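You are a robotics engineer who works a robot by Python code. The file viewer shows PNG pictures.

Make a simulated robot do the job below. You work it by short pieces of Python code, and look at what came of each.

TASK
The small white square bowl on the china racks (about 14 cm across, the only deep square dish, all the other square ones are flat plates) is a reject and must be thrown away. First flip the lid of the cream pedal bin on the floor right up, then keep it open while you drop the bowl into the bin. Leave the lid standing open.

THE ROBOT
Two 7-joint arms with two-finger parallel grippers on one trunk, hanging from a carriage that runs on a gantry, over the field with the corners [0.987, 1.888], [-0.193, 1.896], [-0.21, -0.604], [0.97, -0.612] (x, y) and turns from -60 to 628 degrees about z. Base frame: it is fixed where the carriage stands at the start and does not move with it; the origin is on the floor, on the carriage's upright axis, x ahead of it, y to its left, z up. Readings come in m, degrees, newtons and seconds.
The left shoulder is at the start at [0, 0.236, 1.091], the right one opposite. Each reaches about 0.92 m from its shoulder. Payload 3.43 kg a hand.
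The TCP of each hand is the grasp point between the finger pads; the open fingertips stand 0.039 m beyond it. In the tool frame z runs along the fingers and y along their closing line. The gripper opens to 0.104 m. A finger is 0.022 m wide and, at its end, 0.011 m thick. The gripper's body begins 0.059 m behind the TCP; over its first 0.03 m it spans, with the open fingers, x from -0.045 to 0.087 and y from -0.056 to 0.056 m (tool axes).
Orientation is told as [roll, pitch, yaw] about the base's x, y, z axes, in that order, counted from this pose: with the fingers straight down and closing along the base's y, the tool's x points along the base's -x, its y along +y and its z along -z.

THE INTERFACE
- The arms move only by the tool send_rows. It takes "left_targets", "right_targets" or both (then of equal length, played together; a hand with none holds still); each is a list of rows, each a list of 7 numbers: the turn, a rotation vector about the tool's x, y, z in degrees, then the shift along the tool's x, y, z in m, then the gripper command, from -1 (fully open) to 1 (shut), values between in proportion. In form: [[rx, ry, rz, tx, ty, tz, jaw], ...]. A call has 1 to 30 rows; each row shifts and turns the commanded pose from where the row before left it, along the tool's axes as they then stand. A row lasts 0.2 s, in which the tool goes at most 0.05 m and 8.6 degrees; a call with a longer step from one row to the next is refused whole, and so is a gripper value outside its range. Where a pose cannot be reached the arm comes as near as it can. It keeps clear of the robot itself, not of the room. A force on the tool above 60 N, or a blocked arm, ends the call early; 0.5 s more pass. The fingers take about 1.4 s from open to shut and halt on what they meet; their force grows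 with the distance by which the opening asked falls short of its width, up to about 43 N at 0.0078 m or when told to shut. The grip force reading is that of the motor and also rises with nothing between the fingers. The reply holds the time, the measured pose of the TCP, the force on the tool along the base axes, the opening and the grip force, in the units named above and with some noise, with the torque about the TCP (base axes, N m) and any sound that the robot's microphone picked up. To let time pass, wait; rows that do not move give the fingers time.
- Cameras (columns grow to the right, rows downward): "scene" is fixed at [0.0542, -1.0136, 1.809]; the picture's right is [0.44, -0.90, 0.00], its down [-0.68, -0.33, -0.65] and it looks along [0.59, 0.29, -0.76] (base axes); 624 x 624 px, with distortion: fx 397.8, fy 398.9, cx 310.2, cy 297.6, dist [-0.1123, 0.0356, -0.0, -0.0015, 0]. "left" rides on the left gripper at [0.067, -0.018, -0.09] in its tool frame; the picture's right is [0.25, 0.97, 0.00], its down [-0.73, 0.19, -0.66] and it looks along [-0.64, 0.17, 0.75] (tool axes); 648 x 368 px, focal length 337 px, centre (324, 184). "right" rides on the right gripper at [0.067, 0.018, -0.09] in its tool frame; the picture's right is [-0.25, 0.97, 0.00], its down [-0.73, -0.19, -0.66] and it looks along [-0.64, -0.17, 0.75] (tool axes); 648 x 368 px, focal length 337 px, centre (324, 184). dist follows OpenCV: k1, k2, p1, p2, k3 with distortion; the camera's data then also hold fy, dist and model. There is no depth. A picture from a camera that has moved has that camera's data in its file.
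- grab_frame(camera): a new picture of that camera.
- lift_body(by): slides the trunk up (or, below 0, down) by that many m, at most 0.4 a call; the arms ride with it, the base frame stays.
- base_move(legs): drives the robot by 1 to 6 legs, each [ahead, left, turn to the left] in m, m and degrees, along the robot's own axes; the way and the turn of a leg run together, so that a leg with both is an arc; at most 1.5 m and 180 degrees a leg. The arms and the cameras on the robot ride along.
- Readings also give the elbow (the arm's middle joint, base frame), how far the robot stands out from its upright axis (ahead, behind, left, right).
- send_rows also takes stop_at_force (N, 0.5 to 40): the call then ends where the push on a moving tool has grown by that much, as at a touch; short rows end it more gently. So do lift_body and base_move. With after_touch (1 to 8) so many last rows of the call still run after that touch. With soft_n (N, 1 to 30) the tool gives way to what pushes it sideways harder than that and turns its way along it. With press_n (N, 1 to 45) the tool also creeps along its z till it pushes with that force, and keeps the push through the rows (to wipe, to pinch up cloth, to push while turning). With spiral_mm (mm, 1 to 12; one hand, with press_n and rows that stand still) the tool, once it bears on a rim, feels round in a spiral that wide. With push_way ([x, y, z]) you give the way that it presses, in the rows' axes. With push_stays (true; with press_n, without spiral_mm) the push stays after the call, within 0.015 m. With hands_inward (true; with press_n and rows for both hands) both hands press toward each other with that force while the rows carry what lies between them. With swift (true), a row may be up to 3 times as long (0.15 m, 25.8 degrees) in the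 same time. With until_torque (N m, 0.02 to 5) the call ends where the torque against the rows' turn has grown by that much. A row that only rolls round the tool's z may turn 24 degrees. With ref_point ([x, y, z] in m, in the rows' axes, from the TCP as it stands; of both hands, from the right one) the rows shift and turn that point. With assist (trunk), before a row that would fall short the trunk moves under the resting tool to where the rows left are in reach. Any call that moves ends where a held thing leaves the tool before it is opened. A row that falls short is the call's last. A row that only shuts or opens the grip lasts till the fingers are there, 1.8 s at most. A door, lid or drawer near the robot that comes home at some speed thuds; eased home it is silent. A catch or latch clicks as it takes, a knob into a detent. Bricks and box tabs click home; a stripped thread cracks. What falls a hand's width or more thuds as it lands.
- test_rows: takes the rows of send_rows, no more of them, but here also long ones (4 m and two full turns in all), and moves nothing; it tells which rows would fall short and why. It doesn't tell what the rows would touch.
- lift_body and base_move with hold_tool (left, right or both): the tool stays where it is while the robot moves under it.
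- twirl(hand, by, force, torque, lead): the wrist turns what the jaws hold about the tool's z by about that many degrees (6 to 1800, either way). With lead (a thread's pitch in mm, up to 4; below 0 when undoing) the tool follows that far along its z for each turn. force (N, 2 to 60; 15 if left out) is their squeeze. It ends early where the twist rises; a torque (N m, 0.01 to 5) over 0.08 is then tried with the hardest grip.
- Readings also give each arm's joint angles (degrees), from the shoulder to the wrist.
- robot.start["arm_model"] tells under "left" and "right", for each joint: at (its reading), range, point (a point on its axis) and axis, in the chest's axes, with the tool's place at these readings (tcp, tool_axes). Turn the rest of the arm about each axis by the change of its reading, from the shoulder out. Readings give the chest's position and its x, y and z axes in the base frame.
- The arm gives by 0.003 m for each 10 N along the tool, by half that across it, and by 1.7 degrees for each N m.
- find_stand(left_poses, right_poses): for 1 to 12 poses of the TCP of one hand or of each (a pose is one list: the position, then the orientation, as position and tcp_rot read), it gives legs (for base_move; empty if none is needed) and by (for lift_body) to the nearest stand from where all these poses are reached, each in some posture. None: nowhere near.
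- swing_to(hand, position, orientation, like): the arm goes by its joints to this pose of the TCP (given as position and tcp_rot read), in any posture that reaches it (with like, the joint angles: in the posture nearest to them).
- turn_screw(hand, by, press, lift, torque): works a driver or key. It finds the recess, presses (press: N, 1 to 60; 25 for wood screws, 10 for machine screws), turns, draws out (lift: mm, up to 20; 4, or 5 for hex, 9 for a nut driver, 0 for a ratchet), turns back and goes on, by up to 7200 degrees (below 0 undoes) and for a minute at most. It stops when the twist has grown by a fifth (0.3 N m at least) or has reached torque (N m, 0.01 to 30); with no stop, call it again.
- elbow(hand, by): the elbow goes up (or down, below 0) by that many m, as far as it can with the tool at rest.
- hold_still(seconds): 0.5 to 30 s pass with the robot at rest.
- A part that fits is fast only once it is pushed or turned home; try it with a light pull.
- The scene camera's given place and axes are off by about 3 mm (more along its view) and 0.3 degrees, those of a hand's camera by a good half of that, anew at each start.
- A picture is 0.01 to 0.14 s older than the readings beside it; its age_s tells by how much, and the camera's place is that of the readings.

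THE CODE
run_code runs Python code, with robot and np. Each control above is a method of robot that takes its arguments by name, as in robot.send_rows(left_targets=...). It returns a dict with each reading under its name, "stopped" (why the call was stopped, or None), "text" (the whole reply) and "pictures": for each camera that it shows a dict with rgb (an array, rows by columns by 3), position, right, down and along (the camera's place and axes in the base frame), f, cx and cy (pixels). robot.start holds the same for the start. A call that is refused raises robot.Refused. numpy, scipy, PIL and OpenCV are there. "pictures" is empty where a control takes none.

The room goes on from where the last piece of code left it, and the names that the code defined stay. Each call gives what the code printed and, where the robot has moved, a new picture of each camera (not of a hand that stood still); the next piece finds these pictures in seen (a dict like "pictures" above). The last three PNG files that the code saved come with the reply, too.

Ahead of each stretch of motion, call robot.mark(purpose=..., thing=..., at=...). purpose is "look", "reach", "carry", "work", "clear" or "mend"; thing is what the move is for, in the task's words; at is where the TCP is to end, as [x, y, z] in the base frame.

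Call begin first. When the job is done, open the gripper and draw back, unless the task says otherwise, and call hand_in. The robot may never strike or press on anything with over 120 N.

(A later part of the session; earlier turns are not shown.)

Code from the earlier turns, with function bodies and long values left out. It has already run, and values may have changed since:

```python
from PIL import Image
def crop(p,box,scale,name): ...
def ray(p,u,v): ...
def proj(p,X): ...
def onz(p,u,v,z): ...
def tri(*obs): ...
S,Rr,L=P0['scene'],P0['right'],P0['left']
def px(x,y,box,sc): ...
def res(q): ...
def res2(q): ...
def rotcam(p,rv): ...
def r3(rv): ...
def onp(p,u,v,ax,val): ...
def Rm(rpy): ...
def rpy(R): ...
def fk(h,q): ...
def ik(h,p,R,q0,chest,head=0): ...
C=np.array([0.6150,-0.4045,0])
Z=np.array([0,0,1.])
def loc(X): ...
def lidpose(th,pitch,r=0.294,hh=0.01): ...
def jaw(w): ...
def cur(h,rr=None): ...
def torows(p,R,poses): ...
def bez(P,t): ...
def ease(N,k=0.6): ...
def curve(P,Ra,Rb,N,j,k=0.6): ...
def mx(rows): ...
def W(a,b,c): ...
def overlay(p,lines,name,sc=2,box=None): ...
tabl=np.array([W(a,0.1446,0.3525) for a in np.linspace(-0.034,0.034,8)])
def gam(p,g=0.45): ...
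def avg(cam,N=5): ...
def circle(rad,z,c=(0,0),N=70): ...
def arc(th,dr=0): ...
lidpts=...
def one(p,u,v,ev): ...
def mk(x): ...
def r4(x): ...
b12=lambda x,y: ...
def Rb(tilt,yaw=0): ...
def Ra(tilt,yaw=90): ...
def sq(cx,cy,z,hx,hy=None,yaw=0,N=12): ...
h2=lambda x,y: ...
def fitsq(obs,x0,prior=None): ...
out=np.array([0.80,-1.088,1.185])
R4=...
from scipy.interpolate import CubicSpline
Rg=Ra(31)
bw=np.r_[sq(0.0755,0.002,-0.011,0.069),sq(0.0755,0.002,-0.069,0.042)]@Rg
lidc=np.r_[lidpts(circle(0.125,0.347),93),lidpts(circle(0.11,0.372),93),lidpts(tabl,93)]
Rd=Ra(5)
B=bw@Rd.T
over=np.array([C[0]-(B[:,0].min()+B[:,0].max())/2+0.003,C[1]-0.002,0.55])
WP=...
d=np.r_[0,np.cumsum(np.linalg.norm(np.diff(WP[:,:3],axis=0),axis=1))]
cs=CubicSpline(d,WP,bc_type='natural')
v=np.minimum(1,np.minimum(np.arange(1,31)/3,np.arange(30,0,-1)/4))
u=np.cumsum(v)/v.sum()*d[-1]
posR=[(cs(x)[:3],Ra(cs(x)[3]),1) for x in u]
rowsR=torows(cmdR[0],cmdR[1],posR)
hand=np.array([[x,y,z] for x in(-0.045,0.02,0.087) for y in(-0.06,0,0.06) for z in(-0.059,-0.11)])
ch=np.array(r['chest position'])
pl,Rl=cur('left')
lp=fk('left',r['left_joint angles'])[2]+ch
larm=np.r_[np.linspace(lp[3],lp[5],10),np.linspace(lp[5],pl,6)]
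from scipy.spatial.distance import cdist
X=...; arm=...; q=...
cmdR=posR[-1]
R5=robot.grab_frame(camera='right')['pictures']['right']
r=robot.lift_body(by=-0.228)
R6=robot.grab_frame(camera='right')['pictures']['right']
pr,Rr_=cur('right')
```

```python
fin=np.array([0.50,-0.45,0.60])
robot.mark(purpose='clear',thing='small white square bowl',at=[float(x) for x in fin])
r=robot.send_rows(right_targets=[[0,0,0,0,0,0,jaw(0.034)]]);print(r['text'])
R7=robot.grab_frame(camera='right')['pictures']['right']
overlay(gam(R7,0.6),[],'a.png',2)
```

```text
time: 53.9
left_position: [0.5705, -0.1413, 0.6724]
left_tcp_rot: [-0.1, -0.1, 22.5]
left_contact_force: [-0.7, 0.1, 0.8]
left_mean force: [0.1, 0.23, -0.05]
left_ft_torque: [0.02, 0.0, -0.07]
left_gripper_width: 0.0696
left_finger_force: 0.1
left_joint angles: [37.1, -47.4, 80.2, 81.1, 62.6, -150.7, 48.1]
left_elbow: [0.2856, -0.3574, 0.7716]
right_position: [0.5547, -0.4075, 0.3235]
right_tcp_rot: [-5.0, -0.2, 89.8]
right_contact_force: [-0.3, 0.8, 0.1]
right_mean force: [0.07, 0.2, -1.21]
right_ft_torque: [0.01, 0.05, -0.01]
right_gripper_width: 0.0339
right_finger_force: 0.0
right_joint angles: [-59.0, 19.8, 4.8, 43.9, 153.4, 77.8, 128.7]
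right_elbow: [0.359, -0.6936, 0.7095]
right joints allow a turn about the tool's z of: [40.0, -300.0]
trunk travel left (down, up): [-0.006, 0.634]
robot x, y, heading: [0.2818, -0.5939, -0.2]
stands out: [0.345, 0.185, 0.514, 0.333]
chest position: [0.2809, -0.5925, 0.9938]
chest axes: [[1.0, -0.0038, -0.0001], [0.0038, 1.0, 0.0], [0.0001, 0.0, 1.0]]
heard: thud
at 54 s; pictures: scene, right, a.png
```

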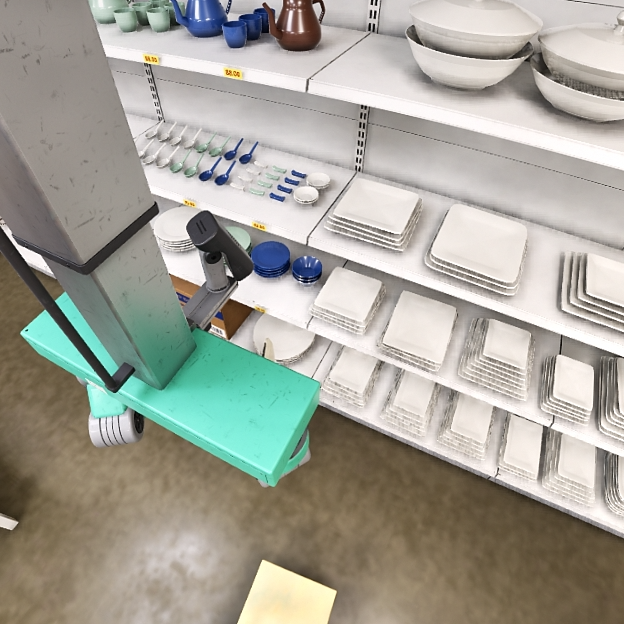

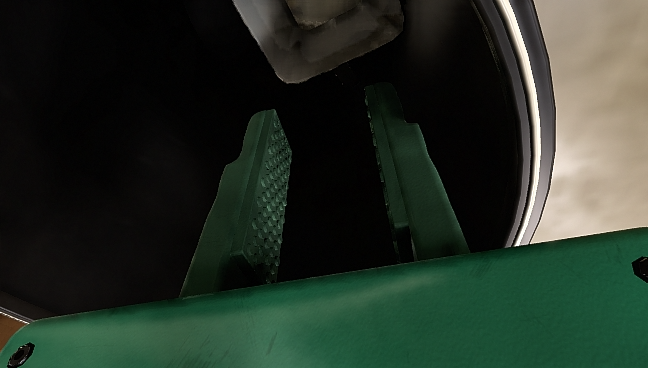

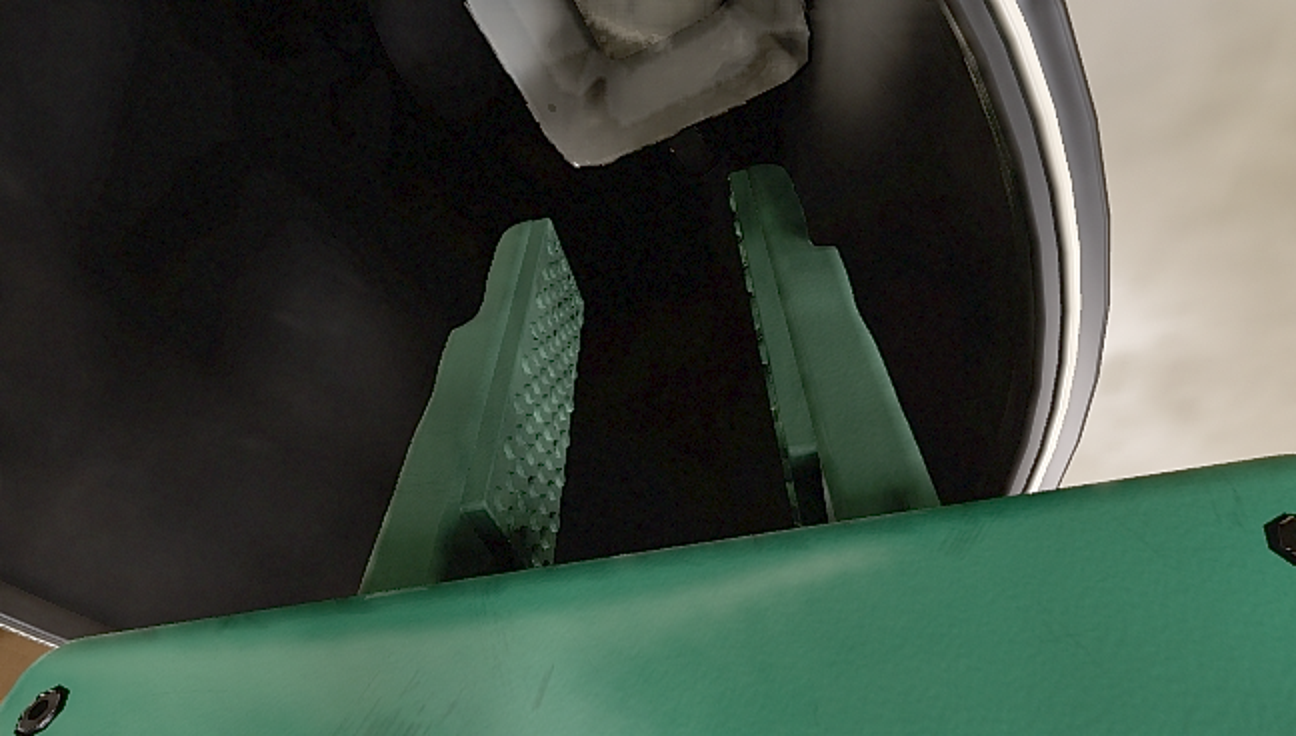

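```python
pr,Rr_=cur('right');fin=np.array([0.42,-0.53,0.65])
posR=curve([pr,pr+[0,0,0.2],[0.44,-0.43,0.58],fin],Rr_,Ra(12),15,-1)
posR=[(a[0],a[1],jaw(0.034) if a[0][2]<0.42 else -1) for a in posR]
rowsR=torows(pr,Rr_,posR);print(mx(rowsR))
print(min(cdist(np.r_[hand,[[0,-0.065,0.039]]]@a[1].T+a[0],lidc).min() for a in posR))
t=robot.test_rows(right_targets=rowsR);print(t['text'])
if 'every row' in t['text']:
    robot.mark(purpose='clear',thing='pedal bin',at=[float(x) for x in fin])
    r=robot.send_rows(right_targets=rowsR);print(r['text'])
    R8=robot.grab_frame(camera='right')['pictures']['right']
    overlay(gam(R8,0.7),[lidc,circle(0.1232,0.34)],'a.png',2)
    Sf=robot.grab_frame(camera='scene')['pictures']['scene']
    Image.fromarray(np.concatenate([S['rgb'][150:420,290:624],Sf['rgb'][150:420,290:624]],1)).resize((1336,540)).save('b.png')
```

```text
(np.float64(0.7451938725942916), np.float64(0.03955584519191436))
0.06544618206617947
every row is in reach
time: 57.9
left_position: [0.5707, -0.1413, 0.6724]
left_tcp_rot: [-0.1, -0.1, 22.5]
left_contact_force: [-0.4, -0.1, 0.2]
left_ft_torque: [0.01, -0.02, 0.02]
left_gripper_width: 0.0696
left_finger_force: 0.1
left_joint angles: [37.1, -47.4, 80.2, 81.1, 62.6, -150.7, 48.1]
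left_elbow: [0.2856, -0.3574, 0.7716]
right_position: [0.4216, -0.5304, 0.6504]
right_tcp_rot: [-11.9, -0.3, 90.2]
right_contact_force: [-0.1, -0.9, -0.4]
right_ft_torque: [0.04, -0.02, 0.04]
right_gripper_width: 0.1041
right_finger_force: 0.1
right_joint angles: [-72.4, -39.6, 49.9, 107.6, 105.9, 150.0, 94.9]
right_elbow: [0.2698, -0.8613, 0.7137]
right joints allow a turn about the tool's z of: [90.0, -280.0]
trunk travel left (down, up): [-0.006, 0.634]
robot x, y, heading: [0.2818, -0.5939, -0.2]
stands out: [0.345, 0.185, 0.514, 0.42]
chest position: [0.2811, -0.5924, 0.9938]
chest axes: [[1.0, -0.0038, 0.0], [0.0038, 1.0, 0.0], [0.0, 0.0, 1.0]]
at 58 s; pictures: scene, right, a.png, b.png
```

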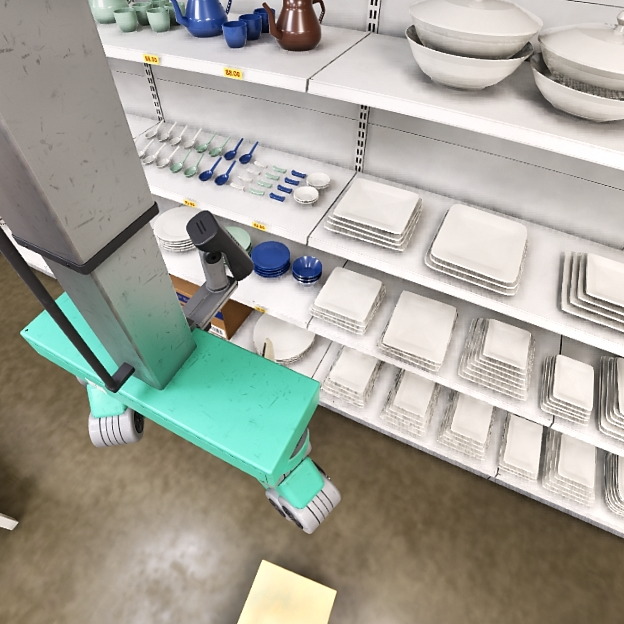

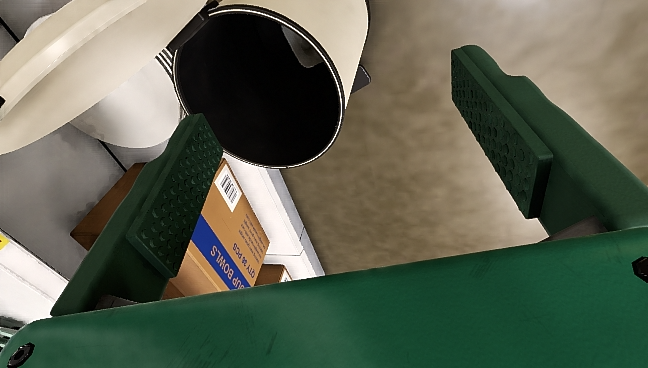

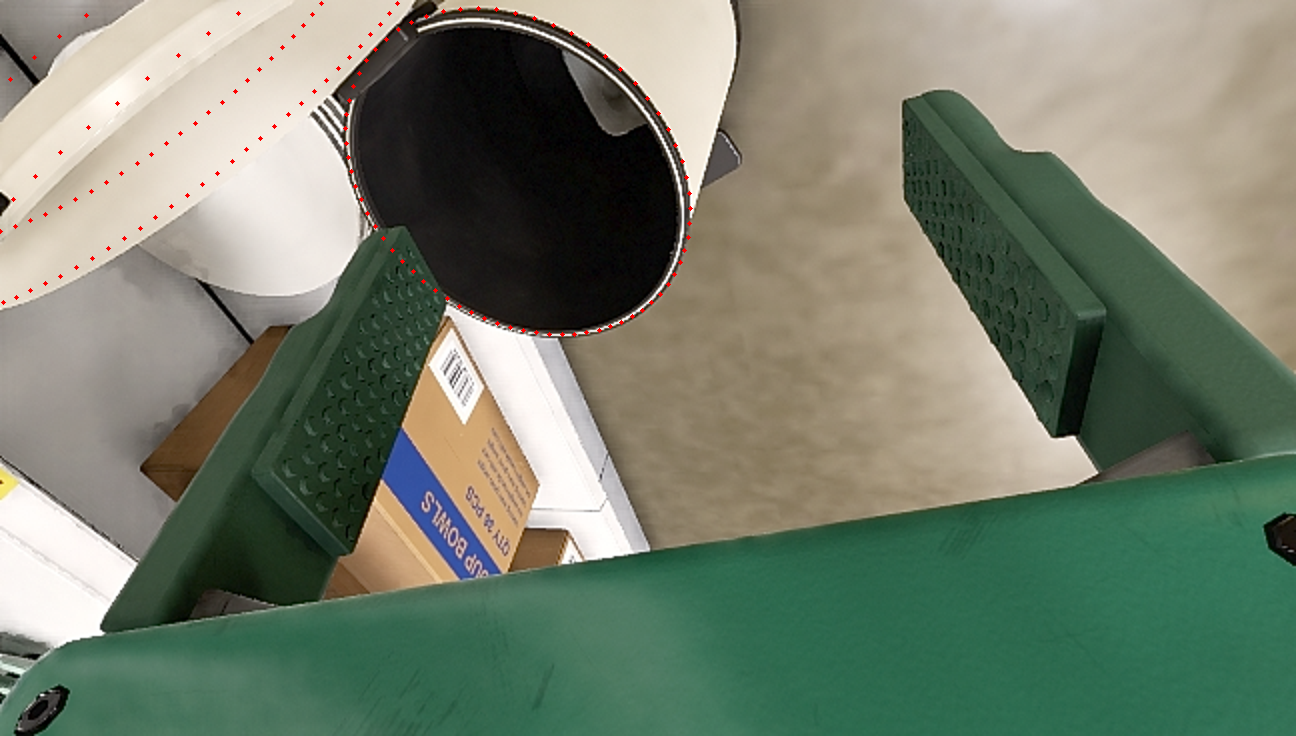

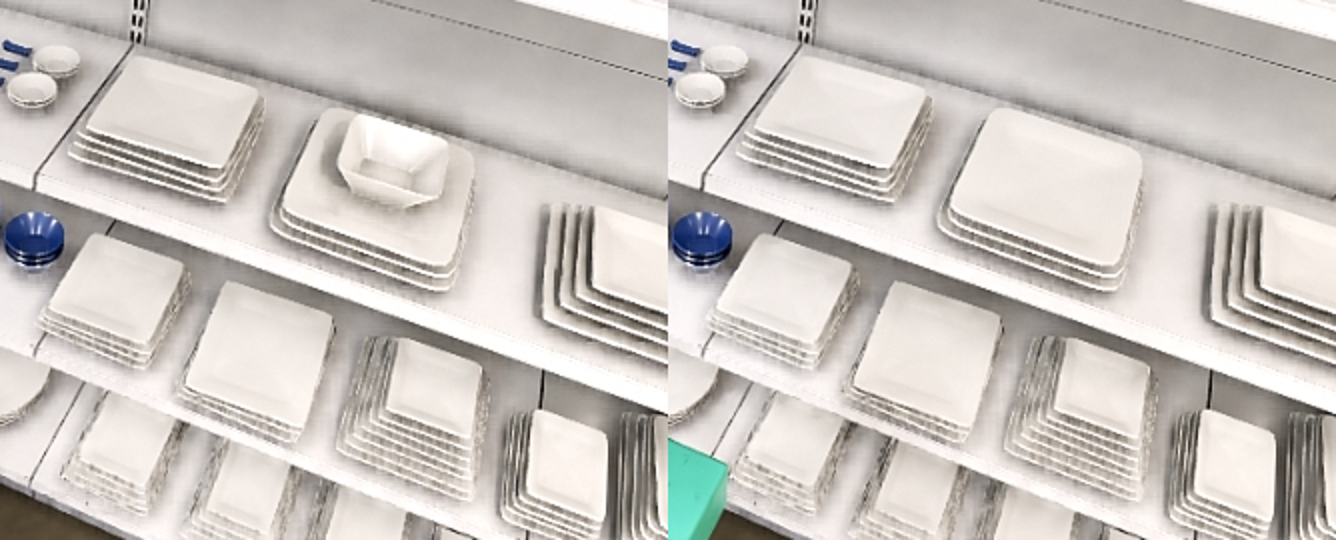

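Request:
hand_in()

```text
Handed in.
```

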